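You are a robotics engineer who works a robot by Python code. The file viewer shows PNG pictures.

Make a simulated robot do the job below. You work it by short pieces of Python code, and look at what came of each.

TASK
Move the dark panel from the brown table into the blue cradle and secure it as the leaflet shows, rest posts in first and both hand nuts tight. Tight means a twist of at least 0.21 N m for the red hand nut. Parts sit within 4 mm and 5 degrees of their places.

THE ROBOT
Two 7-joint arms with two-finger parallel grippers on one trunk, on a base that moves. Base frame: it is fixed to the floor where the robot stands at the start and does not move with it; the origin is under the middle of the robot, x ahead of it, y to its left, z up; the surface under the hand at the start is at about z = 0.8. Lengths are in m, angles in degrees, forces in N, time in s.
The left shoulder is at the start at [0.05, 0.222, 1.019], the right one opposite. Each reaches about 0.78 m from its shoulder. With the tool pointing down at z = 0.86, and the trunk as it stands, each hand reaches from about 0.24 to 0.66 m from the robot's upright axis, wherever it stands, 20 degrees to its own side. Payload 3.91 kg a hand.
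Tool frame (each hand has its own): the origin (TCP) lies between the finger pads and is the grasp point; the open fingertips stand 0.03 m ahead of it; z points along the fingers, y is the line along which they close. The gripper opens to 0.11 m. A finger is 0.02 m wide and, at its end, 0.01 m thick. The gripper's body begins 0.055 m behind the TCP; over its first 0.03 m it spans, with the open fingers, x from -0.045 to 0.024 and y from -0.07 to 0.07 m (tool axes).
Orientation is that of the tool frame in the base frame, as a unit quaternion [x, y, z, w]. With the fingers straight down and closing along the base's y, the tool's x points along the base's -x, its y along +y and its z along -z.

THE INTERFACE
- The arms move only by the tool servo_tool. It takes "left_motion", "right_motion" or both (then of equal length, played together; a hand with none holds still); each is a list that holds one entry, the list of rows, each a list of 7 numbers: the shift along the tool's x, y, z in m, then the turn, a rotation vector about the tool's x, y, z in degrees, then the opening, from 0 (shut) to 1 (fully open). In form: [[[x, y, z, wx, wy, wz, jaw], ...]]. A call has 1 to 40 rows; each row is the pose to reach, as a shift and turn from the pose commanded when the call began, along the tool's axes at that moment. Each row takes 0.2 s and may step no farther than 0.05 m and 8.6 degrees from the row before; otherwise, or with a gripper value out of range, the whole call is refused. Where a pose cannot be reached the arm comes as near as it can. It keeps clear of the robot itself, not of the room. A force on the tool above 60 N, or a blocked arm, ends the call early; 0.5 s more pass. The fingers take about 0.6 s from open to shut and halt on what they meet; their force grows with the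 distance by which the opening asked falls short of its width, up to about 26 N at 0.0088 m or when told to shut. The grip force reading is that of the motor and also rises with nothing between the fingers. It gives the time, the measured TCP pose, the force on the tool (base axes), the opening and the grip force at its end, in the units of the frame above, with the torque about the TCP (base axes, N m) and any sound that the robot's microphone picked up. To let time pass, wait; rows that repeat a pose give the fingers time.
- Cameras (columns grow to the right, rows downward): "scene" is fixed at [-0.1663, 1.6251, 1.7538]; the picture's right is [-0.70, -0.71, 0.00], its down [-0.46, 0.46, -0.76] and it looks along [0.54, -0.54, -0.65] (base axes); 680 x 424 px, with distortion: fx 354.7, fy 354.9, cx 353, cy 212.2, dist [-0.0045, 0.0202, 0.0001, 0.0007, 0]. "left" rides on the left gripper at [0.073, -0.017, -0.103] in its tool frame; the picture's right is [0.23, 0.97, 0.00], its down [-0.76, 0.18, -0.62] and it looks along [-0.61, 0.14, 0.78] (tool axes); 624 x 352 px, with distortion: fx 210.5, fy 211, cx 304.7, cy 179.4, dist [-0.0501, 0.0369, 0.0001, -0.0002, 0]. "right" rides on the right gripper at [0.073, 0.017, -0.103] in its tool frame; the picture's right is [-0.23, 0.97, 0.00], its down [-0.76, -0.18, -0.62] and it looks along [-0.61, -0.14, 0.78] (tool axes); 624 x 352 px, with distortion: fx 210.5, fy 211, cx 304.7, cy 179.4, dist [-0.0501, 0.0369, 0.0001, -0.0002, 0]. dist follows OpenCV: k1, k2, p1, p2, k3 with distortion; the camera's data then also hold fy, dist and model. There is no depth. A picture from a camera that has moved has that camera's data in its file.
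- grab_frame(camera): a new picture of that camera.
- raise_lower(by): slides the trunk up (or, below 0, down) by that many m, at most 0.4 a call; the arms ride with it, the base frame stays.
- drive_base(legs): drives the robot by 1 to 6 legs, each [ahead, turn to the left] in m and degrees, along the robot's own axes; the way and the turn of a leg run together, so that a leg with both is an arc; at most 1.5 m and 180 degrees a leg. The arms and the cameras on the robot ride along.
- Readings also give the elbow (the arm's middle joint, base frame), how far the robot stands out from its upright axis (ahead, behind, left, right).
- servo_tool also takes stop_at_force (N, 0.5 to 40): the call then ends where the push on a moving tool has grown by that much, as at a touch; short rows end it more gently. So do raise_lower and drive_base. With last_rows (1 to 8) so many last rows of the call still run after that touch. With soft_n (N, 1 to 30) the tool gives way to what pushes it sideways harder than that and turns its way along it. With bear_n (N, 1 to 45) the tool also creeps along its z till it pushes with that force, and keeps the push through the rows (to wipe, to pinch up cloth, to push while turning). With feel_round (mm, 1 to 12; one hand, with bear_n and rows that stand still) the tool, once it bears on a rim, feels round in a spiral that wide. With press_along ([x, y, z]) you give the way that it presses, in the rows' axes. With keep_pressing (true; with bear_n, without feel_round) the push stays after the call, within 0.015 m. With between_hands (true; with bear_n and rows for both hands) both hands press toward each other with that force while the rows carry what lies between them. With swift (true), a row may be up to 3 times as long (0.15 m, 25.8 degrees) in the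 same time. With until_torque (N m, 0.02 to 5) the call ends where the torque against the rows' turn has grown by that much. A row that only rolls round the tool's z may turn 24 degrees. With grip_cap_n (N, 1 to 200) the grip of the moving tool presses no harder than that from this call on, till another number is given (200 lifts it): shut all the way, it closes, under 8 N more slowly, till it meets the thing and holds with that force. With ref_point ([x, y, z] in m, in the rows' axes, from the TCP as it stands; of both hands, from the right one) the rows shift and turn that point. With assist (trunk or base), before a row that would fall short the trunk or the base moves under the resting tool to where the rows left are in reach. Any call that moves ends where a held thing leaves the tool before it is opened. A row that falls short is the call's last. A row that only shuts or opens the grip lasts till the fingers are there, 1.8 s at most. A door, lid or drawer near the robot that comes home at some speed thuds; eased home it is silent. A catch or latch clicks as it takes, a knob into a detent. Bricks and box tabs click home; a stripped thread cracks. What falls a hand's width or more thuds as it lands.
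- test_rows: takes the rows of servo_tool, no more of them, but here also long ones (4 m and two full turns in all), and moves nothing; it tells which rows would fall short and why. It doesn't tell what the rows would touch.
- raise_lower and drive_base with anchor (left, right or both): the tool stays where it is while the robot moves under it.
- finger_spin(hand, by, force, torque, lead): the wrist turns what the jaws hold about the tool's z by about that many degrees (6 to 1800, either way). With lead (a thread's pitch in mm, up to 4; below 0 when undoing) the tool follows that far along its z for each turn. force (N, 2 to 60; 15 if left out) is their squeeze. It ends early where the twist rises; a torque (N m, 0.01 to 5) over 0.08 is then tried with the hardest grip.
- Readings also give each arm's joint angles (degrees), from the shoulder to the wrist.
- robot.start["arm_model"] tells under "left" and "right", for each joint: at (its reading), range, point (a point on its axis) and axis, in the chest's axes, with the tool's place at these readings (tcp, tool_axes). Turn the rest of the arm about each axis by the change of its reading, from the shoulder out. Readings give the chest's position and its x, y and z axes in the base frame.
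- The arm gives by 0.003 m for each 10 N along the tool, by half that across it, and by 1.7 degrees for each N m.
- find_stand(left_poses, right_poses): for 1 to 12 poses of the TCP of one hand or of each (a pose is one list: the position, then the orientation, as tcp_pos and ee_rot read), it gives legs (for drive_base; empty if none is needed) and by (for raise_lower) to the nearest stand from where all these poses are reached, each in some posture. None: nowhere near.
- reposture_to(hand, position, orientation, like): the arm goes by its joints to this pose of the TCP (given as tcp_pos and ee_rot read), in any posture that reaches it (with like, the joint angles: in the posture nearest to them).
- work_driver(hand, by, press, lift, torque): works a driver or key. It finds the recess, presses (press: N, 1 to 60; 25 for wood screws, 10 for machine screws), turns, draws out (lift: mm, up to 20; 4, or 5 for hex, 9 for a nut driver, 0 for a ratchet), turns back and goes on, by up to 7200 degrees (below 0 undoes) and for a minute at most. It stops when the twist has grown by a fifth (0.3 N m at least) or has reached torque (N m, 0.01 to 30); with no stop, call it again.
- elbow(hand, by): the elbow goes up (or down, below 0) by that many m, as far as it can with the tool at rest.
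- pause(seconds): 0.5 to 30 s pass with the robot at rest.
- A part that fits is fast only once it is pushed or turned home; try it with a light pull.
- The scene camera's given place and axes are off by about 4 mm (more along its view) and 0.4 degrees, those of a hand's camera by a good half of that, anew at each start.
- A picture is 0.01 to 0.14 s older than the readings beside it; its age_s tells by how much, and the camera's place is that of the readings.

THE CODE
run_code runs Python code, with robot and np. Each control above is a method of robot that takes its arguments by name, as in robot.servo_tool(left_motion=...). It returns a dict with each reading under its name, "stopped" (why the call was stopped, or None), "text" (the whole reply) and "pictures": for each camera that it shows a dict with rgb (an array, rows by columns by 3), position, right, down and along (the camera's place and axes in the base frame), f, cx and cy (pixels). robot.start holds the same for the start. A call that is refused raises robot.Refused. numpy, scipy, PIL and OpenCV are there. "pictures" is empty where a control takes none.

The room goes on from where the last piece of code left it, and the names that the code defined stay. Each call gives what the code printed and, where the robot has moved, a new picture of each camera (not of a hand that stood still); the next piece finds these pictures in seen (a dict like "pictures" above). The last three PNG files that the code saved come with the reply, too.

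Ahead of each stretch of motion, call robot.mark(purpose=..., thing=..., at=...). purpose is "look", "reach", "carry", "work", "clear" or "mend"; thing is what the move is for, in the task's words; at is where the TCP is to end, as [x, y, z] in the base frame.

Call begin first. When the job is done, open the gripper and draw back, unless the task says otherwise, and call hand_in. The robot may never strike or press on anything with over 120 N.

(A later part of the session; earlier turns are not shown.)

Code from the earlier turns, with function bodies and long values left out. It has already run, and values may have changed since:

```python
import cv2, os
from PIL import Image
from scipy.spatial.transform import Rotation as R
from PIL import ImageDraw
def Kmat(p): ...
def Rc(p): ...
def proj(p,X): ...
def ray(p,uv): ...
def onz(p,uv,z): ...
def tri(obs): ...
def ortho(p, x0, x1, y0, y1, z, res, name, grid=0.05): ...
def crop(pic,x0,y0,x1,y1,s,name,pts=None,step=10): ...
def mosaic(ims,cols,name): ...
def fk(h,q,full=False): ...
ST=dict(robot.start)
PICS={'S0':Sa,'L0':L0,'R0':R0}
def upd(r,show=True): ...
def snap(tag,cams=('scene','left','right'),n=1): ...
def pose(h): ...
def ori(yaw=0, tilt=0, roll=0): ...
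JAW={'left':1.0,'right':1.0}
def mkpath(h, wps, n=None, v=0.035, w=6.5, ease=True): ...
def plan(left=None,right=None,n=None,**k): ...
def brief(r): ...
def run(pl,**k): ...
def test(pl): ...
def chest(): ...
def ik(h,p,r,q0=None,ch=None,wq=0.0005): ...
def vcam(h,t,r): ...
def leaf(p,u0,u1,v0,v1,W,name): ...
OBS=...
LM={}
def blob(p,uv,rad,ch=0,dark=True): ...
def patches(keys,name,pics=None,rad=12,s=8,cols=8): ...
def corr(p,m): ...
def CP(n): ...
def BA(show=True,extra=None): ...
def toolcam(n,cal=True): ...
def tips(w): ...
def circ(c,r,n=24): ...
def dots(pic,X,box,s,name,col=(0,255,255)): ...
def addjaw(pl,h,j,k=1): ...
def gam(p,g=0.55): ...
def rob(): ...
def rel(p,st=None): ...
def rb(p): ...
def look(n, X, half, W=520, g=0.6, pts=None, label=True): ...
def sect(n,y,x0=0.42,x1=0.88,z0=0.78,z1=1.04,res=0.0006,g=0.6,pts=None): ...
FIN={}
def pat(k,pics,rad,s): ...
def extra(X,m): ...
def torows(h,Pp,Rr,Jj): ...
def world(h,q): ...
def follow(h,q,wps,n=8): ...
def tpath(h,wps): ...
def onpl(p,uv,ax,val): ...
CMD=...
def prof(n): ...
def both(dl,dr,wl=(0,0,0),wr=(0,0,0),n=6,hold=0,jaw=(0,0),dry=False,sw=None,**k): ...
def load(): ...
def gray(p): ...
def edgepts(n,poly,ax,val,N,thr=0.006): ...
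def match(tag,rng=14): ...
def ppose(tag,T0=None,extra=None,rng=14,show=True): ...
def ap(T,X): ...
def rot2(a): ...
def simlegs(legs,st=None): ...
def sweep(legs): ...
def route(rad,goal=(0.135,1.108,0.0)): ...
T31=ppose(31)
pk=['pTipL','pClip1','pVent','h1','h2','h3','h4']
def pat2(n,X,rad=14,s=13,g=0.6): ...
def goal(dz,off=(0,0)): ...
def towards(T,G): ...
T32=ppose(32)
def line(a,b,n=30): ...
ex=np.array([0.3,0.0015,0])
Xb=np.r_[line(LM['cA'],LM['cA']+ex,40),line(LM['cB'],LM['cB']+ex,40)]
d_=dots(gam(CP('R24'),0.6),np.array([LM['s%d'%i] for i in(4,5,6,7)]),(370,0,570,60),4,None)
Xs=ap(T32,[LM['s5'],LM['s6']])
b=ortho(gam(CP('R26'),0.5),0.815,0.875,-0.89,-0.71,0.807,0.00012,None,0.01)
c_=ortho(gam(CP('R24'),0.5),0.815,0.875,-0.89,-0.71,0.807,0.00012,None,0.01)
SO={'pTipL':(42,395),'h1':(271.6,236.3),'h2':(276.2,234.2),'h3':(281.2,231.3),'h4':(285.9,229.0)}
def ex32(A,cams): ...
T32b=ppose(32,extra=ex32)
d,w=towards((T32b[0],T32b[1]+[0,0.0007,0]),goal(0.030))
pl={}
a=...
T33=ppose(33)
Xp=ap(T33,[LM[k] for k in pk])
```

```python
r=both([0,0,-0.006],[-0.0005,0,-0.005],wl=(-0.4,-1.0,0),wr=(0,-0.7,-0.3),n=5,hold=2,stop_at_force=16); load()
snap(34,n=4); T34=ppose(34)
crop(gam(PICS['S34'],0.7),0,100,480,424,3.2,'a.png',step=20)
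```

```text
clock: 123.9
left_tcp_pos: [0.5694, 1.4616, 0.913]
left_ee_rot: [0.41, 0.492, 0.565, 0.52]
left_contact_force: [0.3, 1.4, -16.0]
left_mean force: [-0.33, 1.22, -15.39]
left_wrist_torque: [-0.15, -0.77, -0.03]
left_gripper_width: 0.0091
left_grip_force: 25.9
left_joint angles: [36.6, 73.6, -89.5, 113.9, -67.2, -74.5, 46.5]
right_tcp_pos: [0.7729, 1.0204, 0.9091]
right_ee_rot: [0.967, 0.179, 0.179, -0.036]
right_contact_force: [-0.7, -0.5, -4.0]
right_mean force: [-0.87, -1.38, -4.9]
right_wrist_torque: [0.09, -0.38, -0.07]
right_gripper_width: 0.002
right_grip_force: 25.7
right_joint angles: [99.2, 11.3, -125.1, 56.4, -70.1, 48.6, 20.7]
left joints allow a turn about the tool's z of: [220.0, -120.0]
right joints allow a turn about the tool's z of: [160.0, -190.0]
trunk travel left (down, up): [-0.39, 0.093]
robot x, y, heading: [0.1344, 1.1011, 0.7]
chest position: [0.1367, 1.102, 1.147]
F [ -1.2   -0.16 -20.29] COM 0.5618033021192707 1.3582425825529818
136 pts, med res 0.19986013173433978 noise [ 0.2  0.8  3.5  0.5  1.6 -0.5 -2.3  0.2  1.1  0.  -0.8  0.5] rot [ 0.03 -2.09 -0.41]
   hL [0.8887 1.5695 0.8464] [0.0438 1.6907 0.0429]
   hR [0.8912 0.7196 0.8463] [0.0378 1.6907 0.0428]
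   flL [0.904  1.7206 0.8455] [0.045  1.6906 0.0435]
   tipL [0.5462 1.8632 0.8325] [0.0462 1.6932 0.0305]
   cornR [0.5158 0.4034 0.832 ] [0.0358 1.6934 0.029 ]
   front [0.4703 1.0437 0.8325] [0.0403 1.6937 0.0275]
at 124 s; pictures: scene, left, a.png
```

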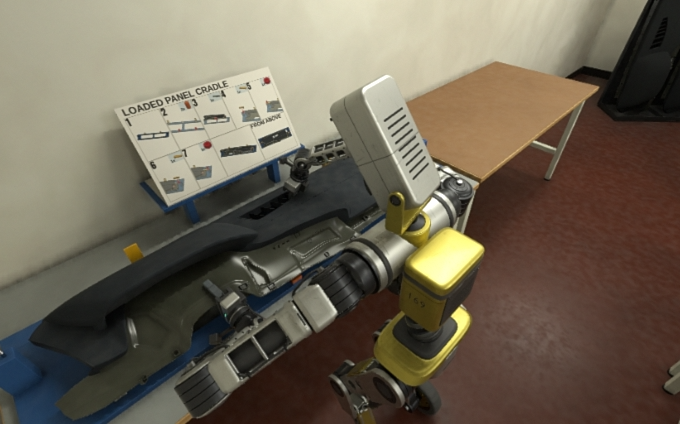

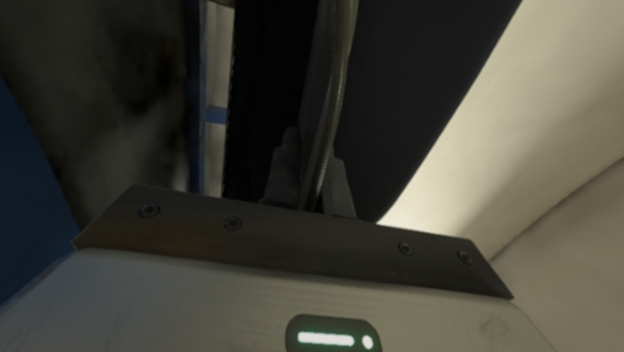

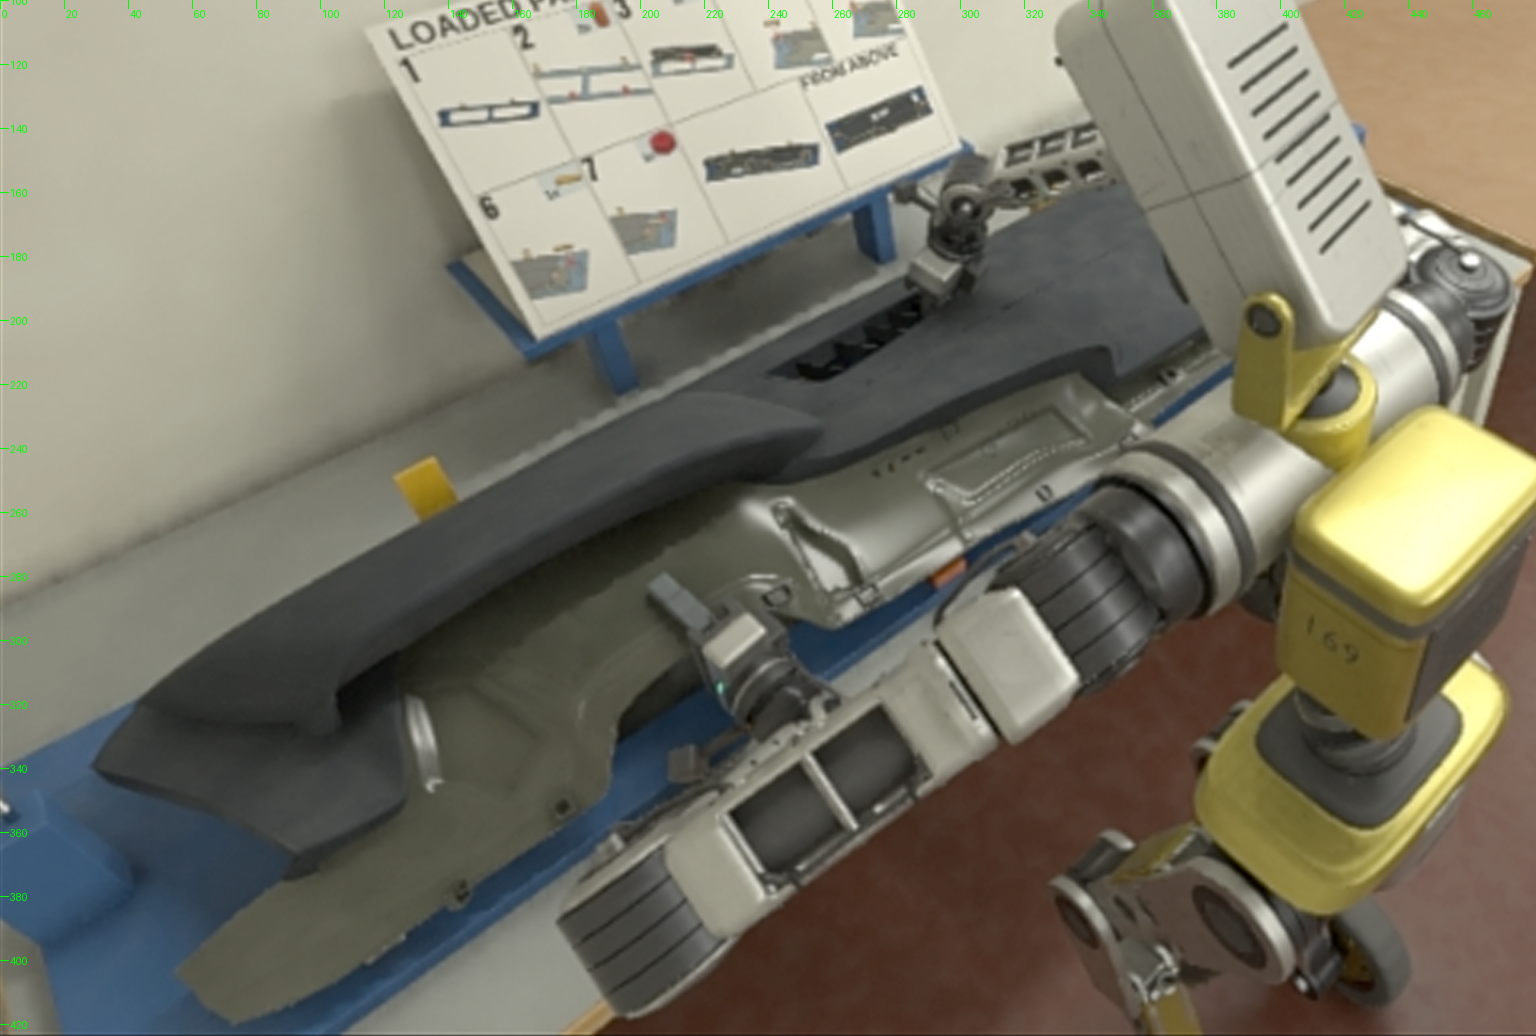

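```python
r=both([-0.002,0,-0.013],[-0.002,0,-0.005],wl=(0,-1.8,0),wr=(0,-2.3,0),n=9,hold=2,stop_at_force=16); load()
snap(35,n=4); T35=ppose(35)
crop(gam(PICS['S35'],0.7),0,100,480,424,3.2,'a.png',step=20)
```

```text
clock: 125.6
left_tcp_pos: [0.5694, 1.4602, 0.9097]
left_ee_rot: [0.408, 0.489, 0.566, 0.523]
left_contact_force: [-2.4, -0.8, -13.1]
left_wrist_torque: [-0.35, -0.5, -0.02]
left_gripper_width: 0.009
left_grip_force: 26.0
left_joint angles: [36.2, 73.2, -89.5, 113.3, -68.1, -75.0, 47.2]
right_tcp_pos: [0.772, 1.0207, 0.9077]
right_ee_rot: [0.966, 0.181, 0.183, -0.032]
right_contact_force: [-0.1, -0.2, -11.0]
right_wrist_torque: [0.17, -0.13, -0.3]
right_gripper_width: 0.002
right_grip_force: 25.5
right_joint angles: [99.7, 11.5, -125.6, 57.7, -70.9, 47.8, 22.0]
left joints allow a turn about the tool's z of: [220.0, -120.0]
right joints allow a turn about the tool's z of: [160.0, -190.0]
trunk travel left (down, up): [-0.39, 0.093]
robot x, y, heading: [0.1344, 1.1011, 0.7]
chest position: [0.1371, 1.1018, 1.1468]
stopped in row 6 (right hand): the force on the tool changed by as much as was asked; the commanded pose now lies on the row's line, as far along as the tool got
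F [ -1.2   -0.16 -20.29] COM 0.5872452439625432 1.3630531296205028
138 pts, med res 0.17683377616530271 noise [ 0.1  0.3  0.9  0.9  1.2 -0.1 -0.7  0.2  0.5 -0.2 -0.9  0.7] rot [ 0.1  -2.48 -0.4 ]
   hL [0.8877 1.5686 0.8464] [0.0428 1.6898 0.0429]
   hR [0.8903 0.7187 0.8453] [0.0369 1.6898 0.0418]
   flL [0.9029 1.7197 0.8458] [0.0439 1.6897 0.0438]
   tipL [0.5453 1.8623 0.8306] [0.0453 1.6923 0.0286]
   cornR [0.515  0.4024 0.8281] [0.035  1.6924 0.0251]
   front [0.4695 1.0428 0.8291] [0.0395 1.6928 0.0241]
at 126 s; pictures: scene, a.png
```

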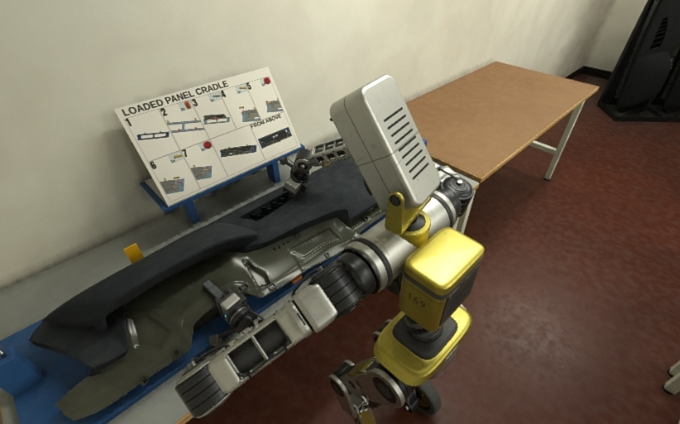

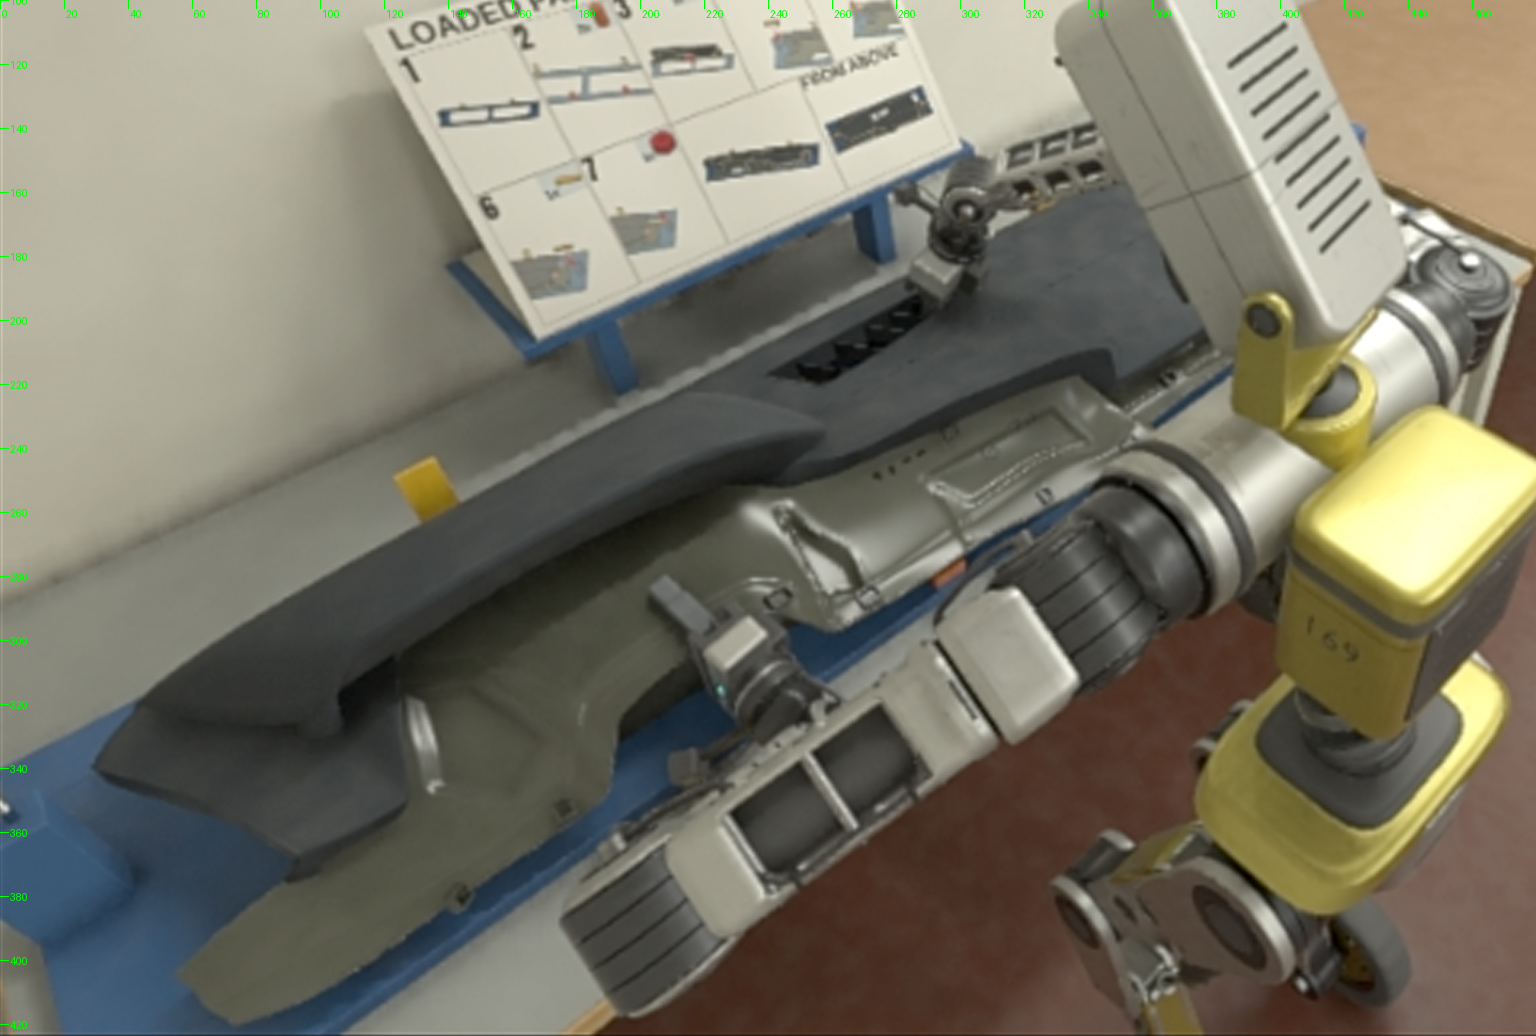

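```python
for h in('left','right'): CMD[h]=list(pose(h))
r=both([-0.0005,0,-0.004],[0,0,-0.004],wl=(-0.3,-0.7,0),wr=(0,-0.3,-0.3),n=4,hold=3); load()
snap(36,n=4); T36=ppose(36)
```

```text
clock: 127.1
left_tcp_pos: [0.5694, 1.4602, 0.9097]
left_ee_rot: [0.407, 0.49, 0.566, 0.523]
left_contact_force: [1.6, 2.6, 0.4]
left_mean force: [2.33, 2.19, 0.98]
left_wrist_torque: [-0.08, 0.19, -0.03]
left_gripper_width: 0.009
left_grip_force: 25.9
left_joint angles: [36.0, 73.0, -89.4, 112.9, -68.1, -75.0, 47.5]
right_tcp_pos: [0.7721, 1.0206, 0.9077]
right_ee_rot: [0.966, 0.181, 0.183, -0.033]
right_contact_force: [-0.4, -0.9, -1.6]
right_mean force: [-0.27, -1.03, -3.63]
right_wrist_torque: [0.01, 0.41, -0.03]
right_gripper_width: 0.002
right_grip_force: 26.1
right_joint angles: [99.4, 11.3, -125.5, 57.1, -70.9, 47.9, 21.7]
left joints allow a turn about the tool's z of: [220.0, -120.0]
right joints allow a turn about the tool's z of: [150.0, -190.0]
trunk travel left (down, up): [-0.39, 0.093]
robot x, y, heading: [0.1345, 1.1011, 0.7]
chest position: [0.1367, 1.1017, 1.1472]
F [ 2.06  1.16 -2.65] COM 1.0752343396226416 0.8860988679245284
137 pts, med res 0.19044369584035886 noise [-0.   0.6  1.8  0.6  1.3 -0.2 -1.7  0.3  0.7 -0.2 -1.1  0.6] rot [ 0.18 -2.51 -0.37]
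   hL [0.8872 1.5696 0.8471] [0.0423 1.6908 0.0436]
   hR [0.8903 0.7197 0.8448] [0.0369 1.6908 0.0413]
   flL [0.9023 1.7207 0.8467] [0.0433 1.6907 0.0447]
   tipL [0.5446 1.863  0.8315] [0.0446 1.693  0.0295]
   cornR [0.5152 0.4032 0.827 ] [0.0352 1.6932 0.024 ]
   front [0.4693 1.0435 0.8288] [0.0393 1.6935 0.0238]
at 127 s; pictures: scene
```

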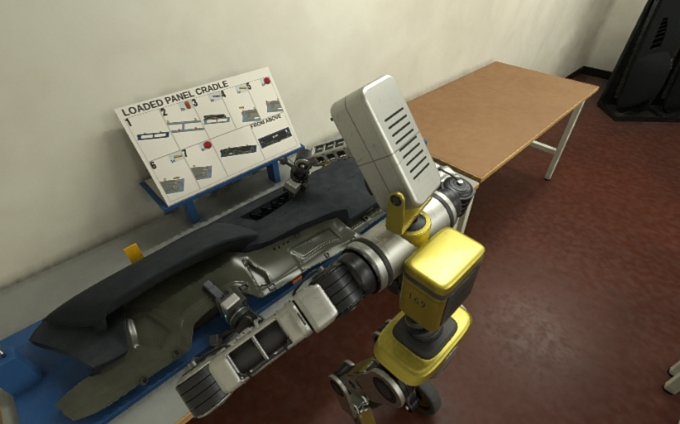

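```python
tl,rl=pose('left'); tr_,rr_=pose('right'); c,hd=rob()
JAW.update(left=0.30,right=0.17)
robot.mark(purpose='clear',thing='dark panel',at=[0.46,1.445,0.912])
pl=plan(left=[([0.50,1.450,0.908],ori(8,94,87),0.30),([0.462,1.445,0.912],ori(8,88,87),0.30)],right=[(tr_-rr_.apply([0,0,0.085]),None,0.17)],v=0.02)
pl['left_motion'][0]=[[0,0,0,0,0,0,0.30]]+pl['left_motion'][0]; pl['right_motion'][0]=[[0,0,0,0,0,0,0.17]]+pl['right_motion'][0]
test(pl); r=run(pl)
snap(37,n=4)
crop(gam(PICS['S37'],0.7),0,100,480,424,3.2,'a.png',step=20)
print(np.abs(PICS['S37']['rgb'][330:424,30:170].astype(int)-PICS['S36']['rgb'][330:424,30:170]).mean())
pl=plan(left=[([0.44,1.37,0.96],ori(0,55,60),0.4),([0.43,1.20,0.94],ori(-15,8,5),0.5),([0.43,1.145,0.885],ori(-15),0.5)],right=[(rel([0.40,-0.29,1.11]),ori(hd,0,180),0.6)]); test(pl)
```

```text
every row is in reach
clock: 131.2
left_tcp_pos: [0.4621, 1.4447, 0.9074]
left_ee_rot: [0.452, 0.555, 0.513, 0.474]
left_contact_force: [-0.4, -0.7, 0.9]
left_wrist_torque: [0.0, 0.02, -0.02]
left_gripper_width: 0.0328
left_grip_force: 0.1
left_joint angles: [25.7, 84.7, -94.4, 133.1, -67.7, -81.1, 42.2]
right_tcp_pos: [0.7428, 1.0098, 0.9816]
right_ee_rot: [0.966, 0.177, 0.187, -0.035]
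right_contact_force: [0.5, 0.3, 0.1]
right_wrist_torque: [-0.02, -0.03, -0.07]
right_gripper_width: 0.0189
right_grip_force: 0.1
right_joint angles: [110.8, 18.1, -124.9, 71.6, -71.6, 51.6, 27.9]
left joints allow a turn about the tool's z of: [210.0, -130.0]
right joints allow a turn about the tool's z of: [150.0, -200.0]
trunk travel left (down, up): [-0.389, 0.093]
robot x, y, heading: [0.1344, 1.1011, 0.7]
chest position: [0.1362, 1.1016, 1.1471]
1.1654002026342452
left hand would fall short: row 3, 4, 5, 6, 7, 8, 9, 10, 11, 12, 13, 14, 15, 16, 17, 18, 19, 20, 21 (row 3: joint 4 at its end (1 is at the shoulder); short by 0.006 m and 2.0 degrees; another posture of the arm reaches the last pose; with assist the robot looks for a place from which the rows are in reach)
at 131 s; pictures: scene, right, left, a.png
```

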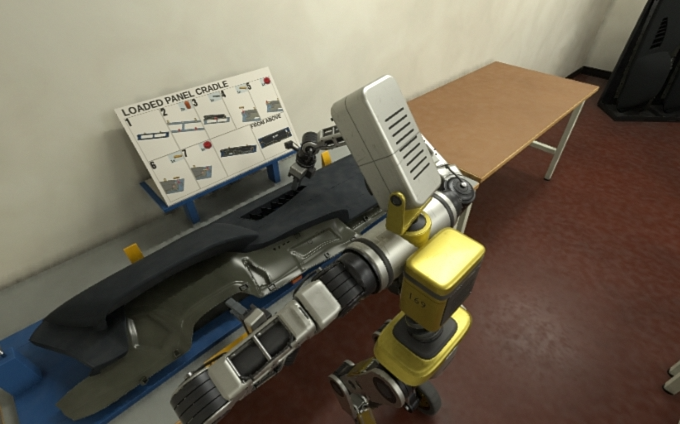

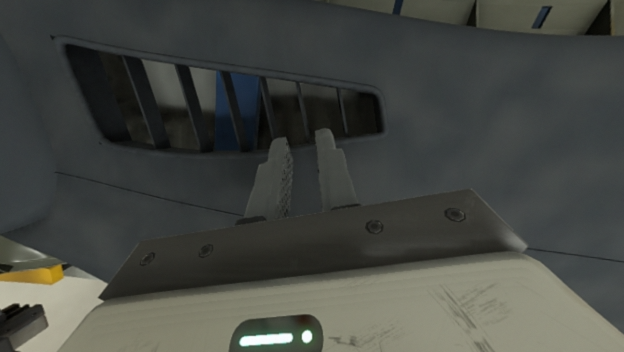

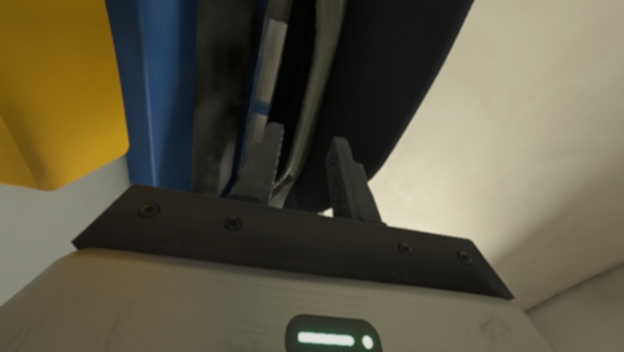

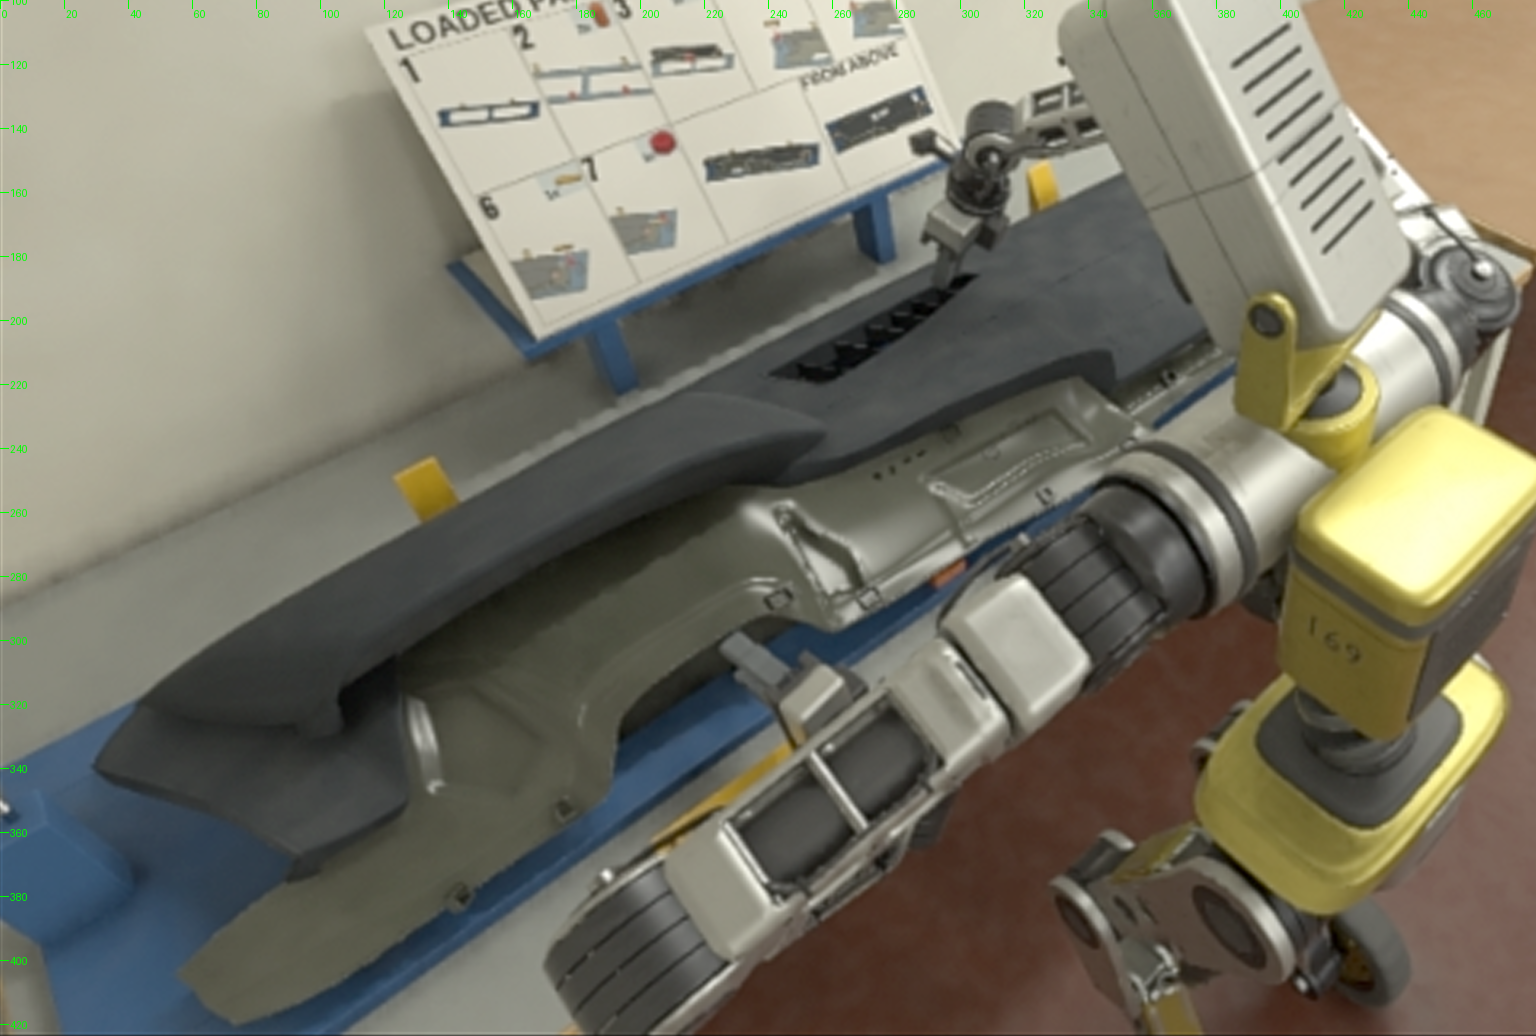

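```python
WL=[([0.462,1.46,0.92],ori(-25,50,55),0.35),([0.455,1.34,0.93],ori(-25,8,20),0.45),([0.435,1.19,0.925],ori(-20,0,0),0.5),([0.43,1.145,0.88],ori(-20),0.5)]
pl=plan(left=WL,right=[(rel([0.50,-0.17,1.08]),ori(10,8,180),0.4),(rel([0.40,-0.29,1.11]),ori(hd,0,180),0.62)]); test(pl)
Pp,Rr,_=mkpath('left',WL); sh=chest()[0]+chest()[1]@[0.05,0.222,0]
print(np.linalg.norm(Pp-Rr.apply([0,0,0.19])-sh,axis=1).round(3))
# hip width from the scene picture
S30=CP('S30'); st=([-0.093,0.8356],98.5)
X=np.array([rel([x_,y_,z_],st) for z_ in(0.80,) for x_ in(-0.05,) for y_ in(-0.25,-0.2,-0.15,0,0.15,0.2,0.25)])
dots(gam(S30,0.7),X,(440,220,640,424),5,'a.png')
print(tri([(S30,(466,305)),(S30,(466,305.1))]) if 0 else '')
```

```text
left hand would fall short: row 22, 23, 24, 25 (row 22: joint 1, 2 at its end (1 is at the shoulder); short by 0.018 m and 3.0 degrees; another posture of the arm reaches the last pose; with assist the robot looks for a place from which the rows are in reach)
[0.265 0.257 0.248 0.243 0.241 0.242 0.247 0.255 0.265 0.261 0.252 0.243 0.237 0.233 0.232 0.236 0.243 0.251 0.252 0.257 0.269 0.284 0.297 0.309 0.315]
at 131 s; pictures: scene, a.png
```

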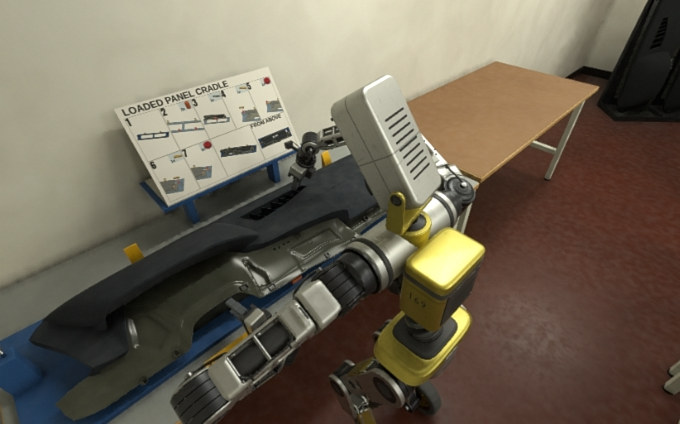

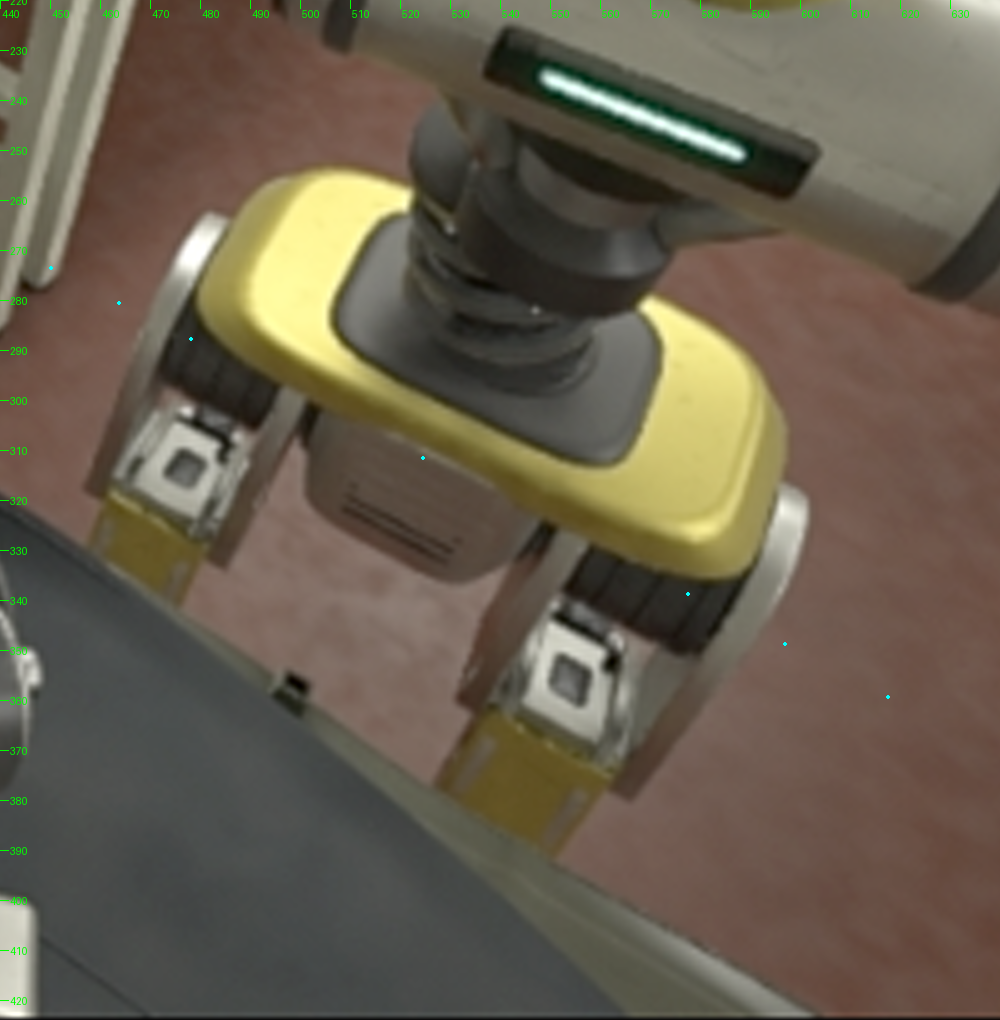

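```python
WL=[([0.45,1.48,0.935],ori(-5,50,88),0.45),([0.4247,1.497,0.905],ori(-89.7),0.6)]
WR=[([0.60,1.06,1.01],ori(10,8,160),0.3),([0.44,1.138,0.94],ori(-130),0.46),([0.4298,1.1446,0.875],ori(-130),0.46)]
pl=plan(left=WL,right=WR); txt=robot.test_rows(**pl)['text']; print(txt)
print(tpath('left',WL+[([0.4247,1.497,0.842],ori(-89.7),0.6)]),tpath('right',WR+[([0.4298,1.1446,0.816],ori(-130),0.46)]))
if txt.startswith('every'):
    robot.mark(purpose='reach',thing='left clamp and hand nut',at=[0.4247,1.497,0.842])
    r=run(pl); snap(38,n=4)
    crop(gam(PICS['L38'],0.7),180,0,440,200,5,'a.png',pts=proj(CP('L38'),[LM['clLa'],LM['clLb']]))
    crop(gam(PICS['R38'],0.7),220,60,400,200,7,'b.png',pts=proj(CP('R38'),[LM['nutL']]))
    print(ST['left_elbow'],ST['right_elbow'])
```

```text
every row is in reach
every row is in reach every row is in reach
clock: 136.8
left_tcp_pos: [0.4238, 1.4963, 0.9027]
left_ee_rot: [0.704, 0.71, 0.001, 0.003]
left_contact_force: [-0.8, -1.2, 0.3]
left_wrist_torque: [0.02, -0.02, -0.03]
left_gripper_width: 0.0672
left_grip_force: 0.1
left_joint angles: [-9.9, 118.4, -20.0, 126.2, 98.1, -49.4, -59.8]
right_tcp_pos: [0.4316, 1.1456, 0.8756]
right_ee_rot: [0.906, 0.422, 0.0, 0.002]
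right_contact_force: [-0.1, -0.4, -0.2]
right_wrist_torque: [-0.01, -0.01, -0.02]
right_gripper_width: 0.049
right_grip_force: 0.1
right_joint angles: [113.8, -5.9, -125.8, 110.2, -75.9, 47.9, 53.7]
left joints allow a turn about the tool's z of: [110.0, -250.0]
right joints allow a turn about the tool's z of: [130.0, -220.0]
trunk travel left (down, up): [-0.389, 0.093]
robot x, y, heading: [0.1344, 1.1011, 0.7]
chest position: [0.1362, 1.1016, 1.1469]
[0.2212, 1.5894, 1.2786] [0.4652, 0.9287, 1.2591]
at 137 s; pictures: scene, right, left, a.png, b.png
```

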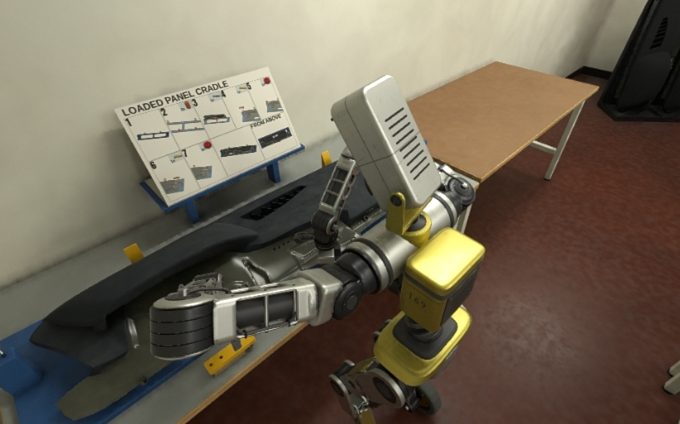

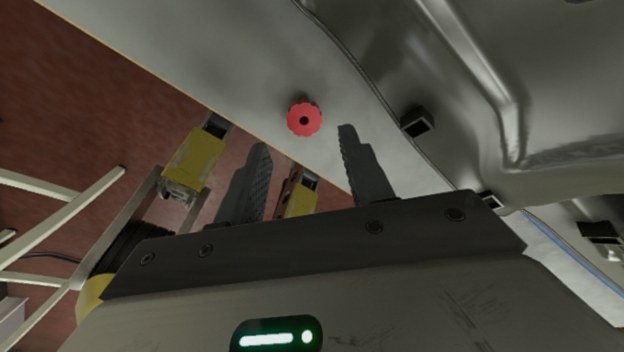

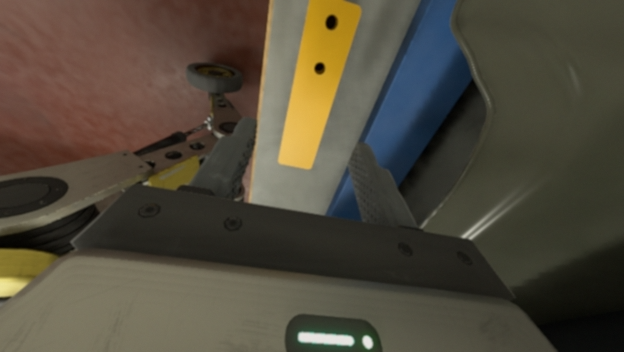

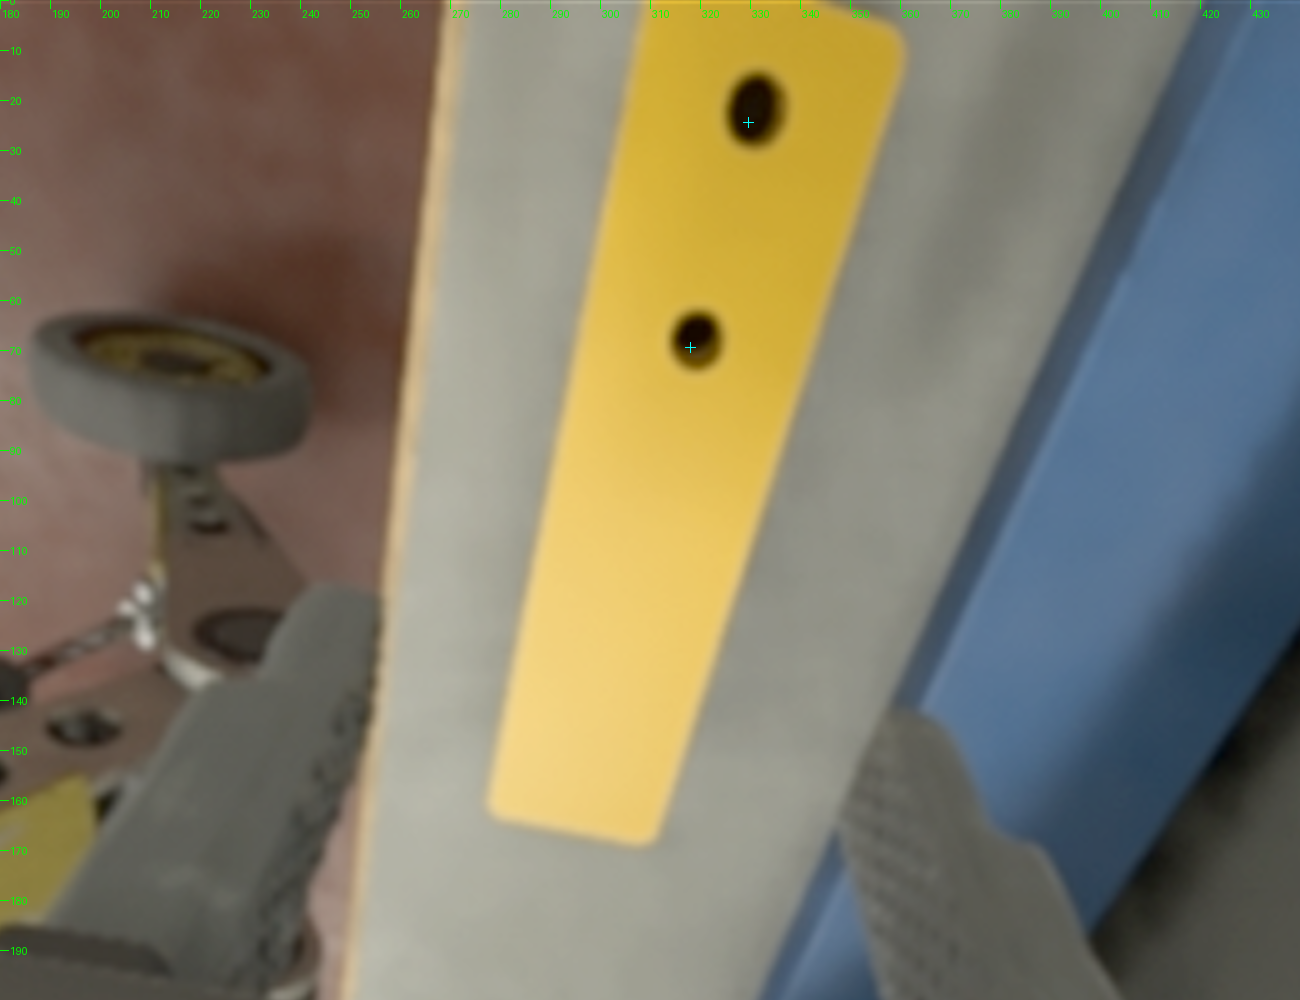

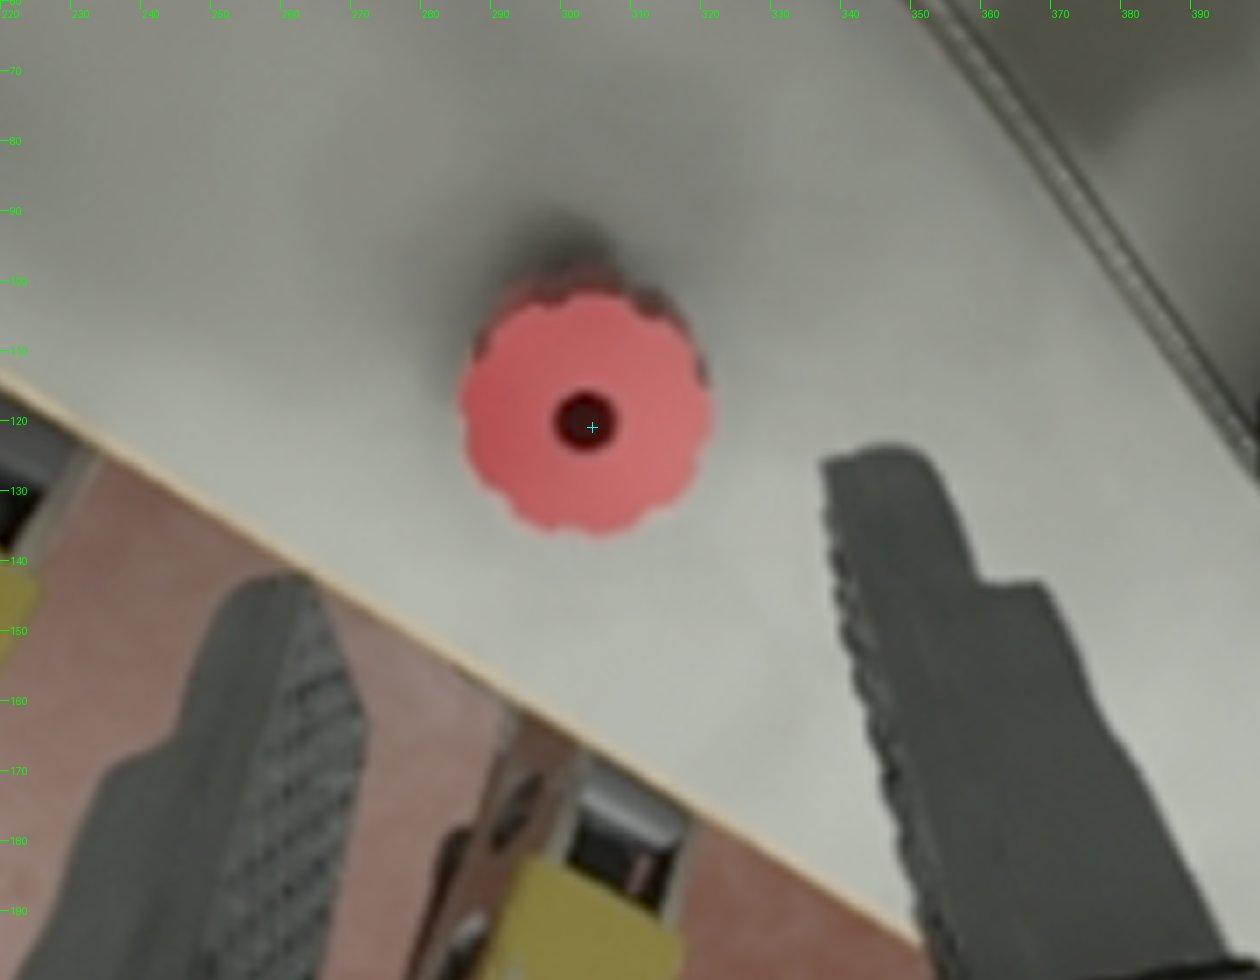

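```python
L38,R38=CP('L38'),CP('R38')
ua,aa=blob(PICS['L38'],(319,68),10); ub,ab=blob(PICS['L38'],(331,22),12); ua=np.array([319.3,68.0])
A_,B_=onz(L38,[ua,ub],0.8243); print(A_,B_,ua,ub)
print(onz(L38,[(277,163),(311,169.7),(362,7),(308,5),(314,68),(324.6,68)],0.8243))
N_=onz(R38,(303.6,120.1),0.801); print(N_,onz(R38,[(285.7,118),(321.8,118),(299.1,120),(308.1,120)],0.801))
for k,uv in(('clLa',ua),('clLb',ub)): OBS[k]['L38']=tuple(uv)
OBS['nutL']['R38']=(303.6,120.1)
def face(n,x,y0,y1,z0,z1,res=0.00025):
    p=gam(CP(n),0.6); Y,Z=np.meshgrid(np.arange(y1,y0,-res),np.arange(z1,z0,-res))
    uv=proj(p,np.c_[np.full(Y.size,x),Y.ravel(),Z.ravel()]).astype(np.float32)
    im=Image.fromarray(cv2.remap(p['rgb'],uv[:,0].reshape(Y.shape),uv[:,1].reshape(Y.shape),cv2.INTER_CUBIC)); d=ImageDraw.Draw(im,'RGBA')
    for y in np.arange(np.ceil(y0/.02)*.02,y1,.02): d.line([((y1-y)/res,0),((y1-y)/res,im.size[1])],fill=(255,255,255,40)); d.text(((y1-y)/res+1,1),'%.2f'%y,fill=(0,255,0))
    for z in np.arange(np.ceil(z0/.01)*.01,z1,.01): d.line([(0,(z1-z)/res),(im.size[0],(z1-z)/res)],fill=(255,255,255,40)); d.text((1,(z1-z)/res),'%.2f'%z,fill=(0,255,0))
    d.text((60,20),n,fill=(255,0,255)); return im
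mosaic([face('S0',0.4067,1.42,1.60,0.76,0.85),face('R11',0.4067,1.42,1.60,0.76,0.85),face('R17',0.4117,0.635,0.815,0.76,0.85),face('L6',0.4067,1.42,1.60,0.76,0.85),look('R11',LM['nutL'],0.04,W=480),look('L6',LM['nutL'],0.04,W=480)],2,'a.png')
```

```text
[0.4255 1.5364 0.8243] [0.4252 1.5665 0.8243] [319.3  68. ] [330.9833  21.921 ]
[[0.4078 1.439  0.8243]
 [0.4446 1.4392 0.8243]
 [0.443  1.5791 0.8243]
 [0.4073 1.5714 0.8243]
 [0.4214 1.5354 0.8243]
 [0.4295 1.5374 0.8243]]
[0.43   1.1458 0.801 ] [[0.4221 1.1594 0.801 ]
 [0.4411 1.1342 0.801 ]
 [0.4277 1.149  0.801 ]
 [0.4325 1.1427 0.801 ]]
at 137 s; pictures: a.png
```

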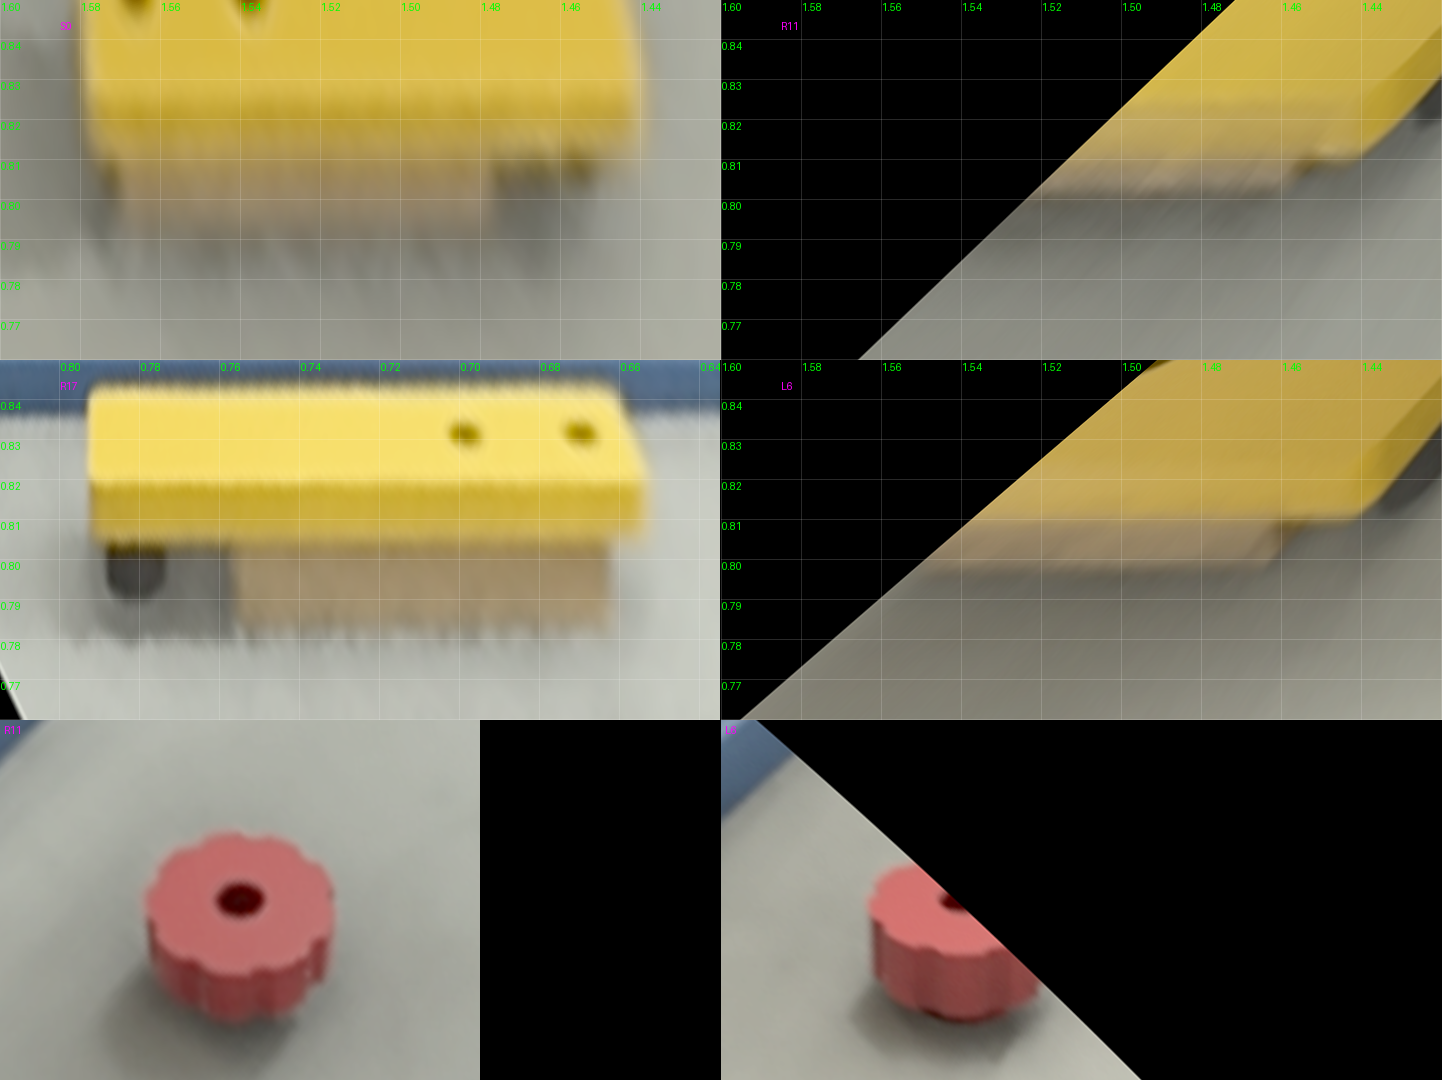

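```python
pl=addjaw(plan(left=[([0.4257,1.4985,0.8375],ori(-89.55),0.55)],right=[([0.4300,1.1458,0.8165],ori(-130),0.45)],v=0.02),'both',0.0)
r=run(pl); snap(39,('left','right'),n=4)
crop(gam(PICS['L39'],0.7),200,20,420,240,5,'a.png',pts=proj(CP('L39'),[A_,B_]))
crop(gam(PICS['R39'],0.7),220,90,400,230,7,'b.png',pts=proj(CP('R39'),[N_]))
```

```text
clock: 139.3
left_tcp_pos: [0.425, 1.5016, 0.8391]
left_ee_rot: [0.707, 0.707, 0.001, -0.002]
left_contact_force: [0.0, 0.0, 0.1]
left_wrist_torque: [0.0, -0.02, 0.01]
left_gripper_width: 0.0353
left_grip_force: 26.1
left_joint angles: [-28.1, 110.4, -10.0, 121.3, 85.8, -47.5, -54.4]
right_tcp_pos: [0.4293, 1.1446, 0.8155]
right_ee_rot: [0.907, 0.422, 0.0, 0.002]
right_contact_force: [-0.9, -0.5, 0.5]
right_wrist_torque: [0.03, 0.02, 0.01]
right_gripper_width: 0.0302
right_grip_force: 25.6
right_joint angles: [103.1, -7.3, -129.4, 105.9, -86.8, 47.5, 58.2]
left joints allow a turn about the tool's z of: [110.0, -230.0]
right joints allow a turn about the tool's z of: [120.0, -230.0]
trunk travel left (down, up): [-0.389, 0.093]
robot x, y, heading: [0.1344, 1.1011, 0.7]
chest position: [0.1362, 1.1027, 1.1462]
at 139 s; pictures: scene, right, left, a.png, b.png
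```

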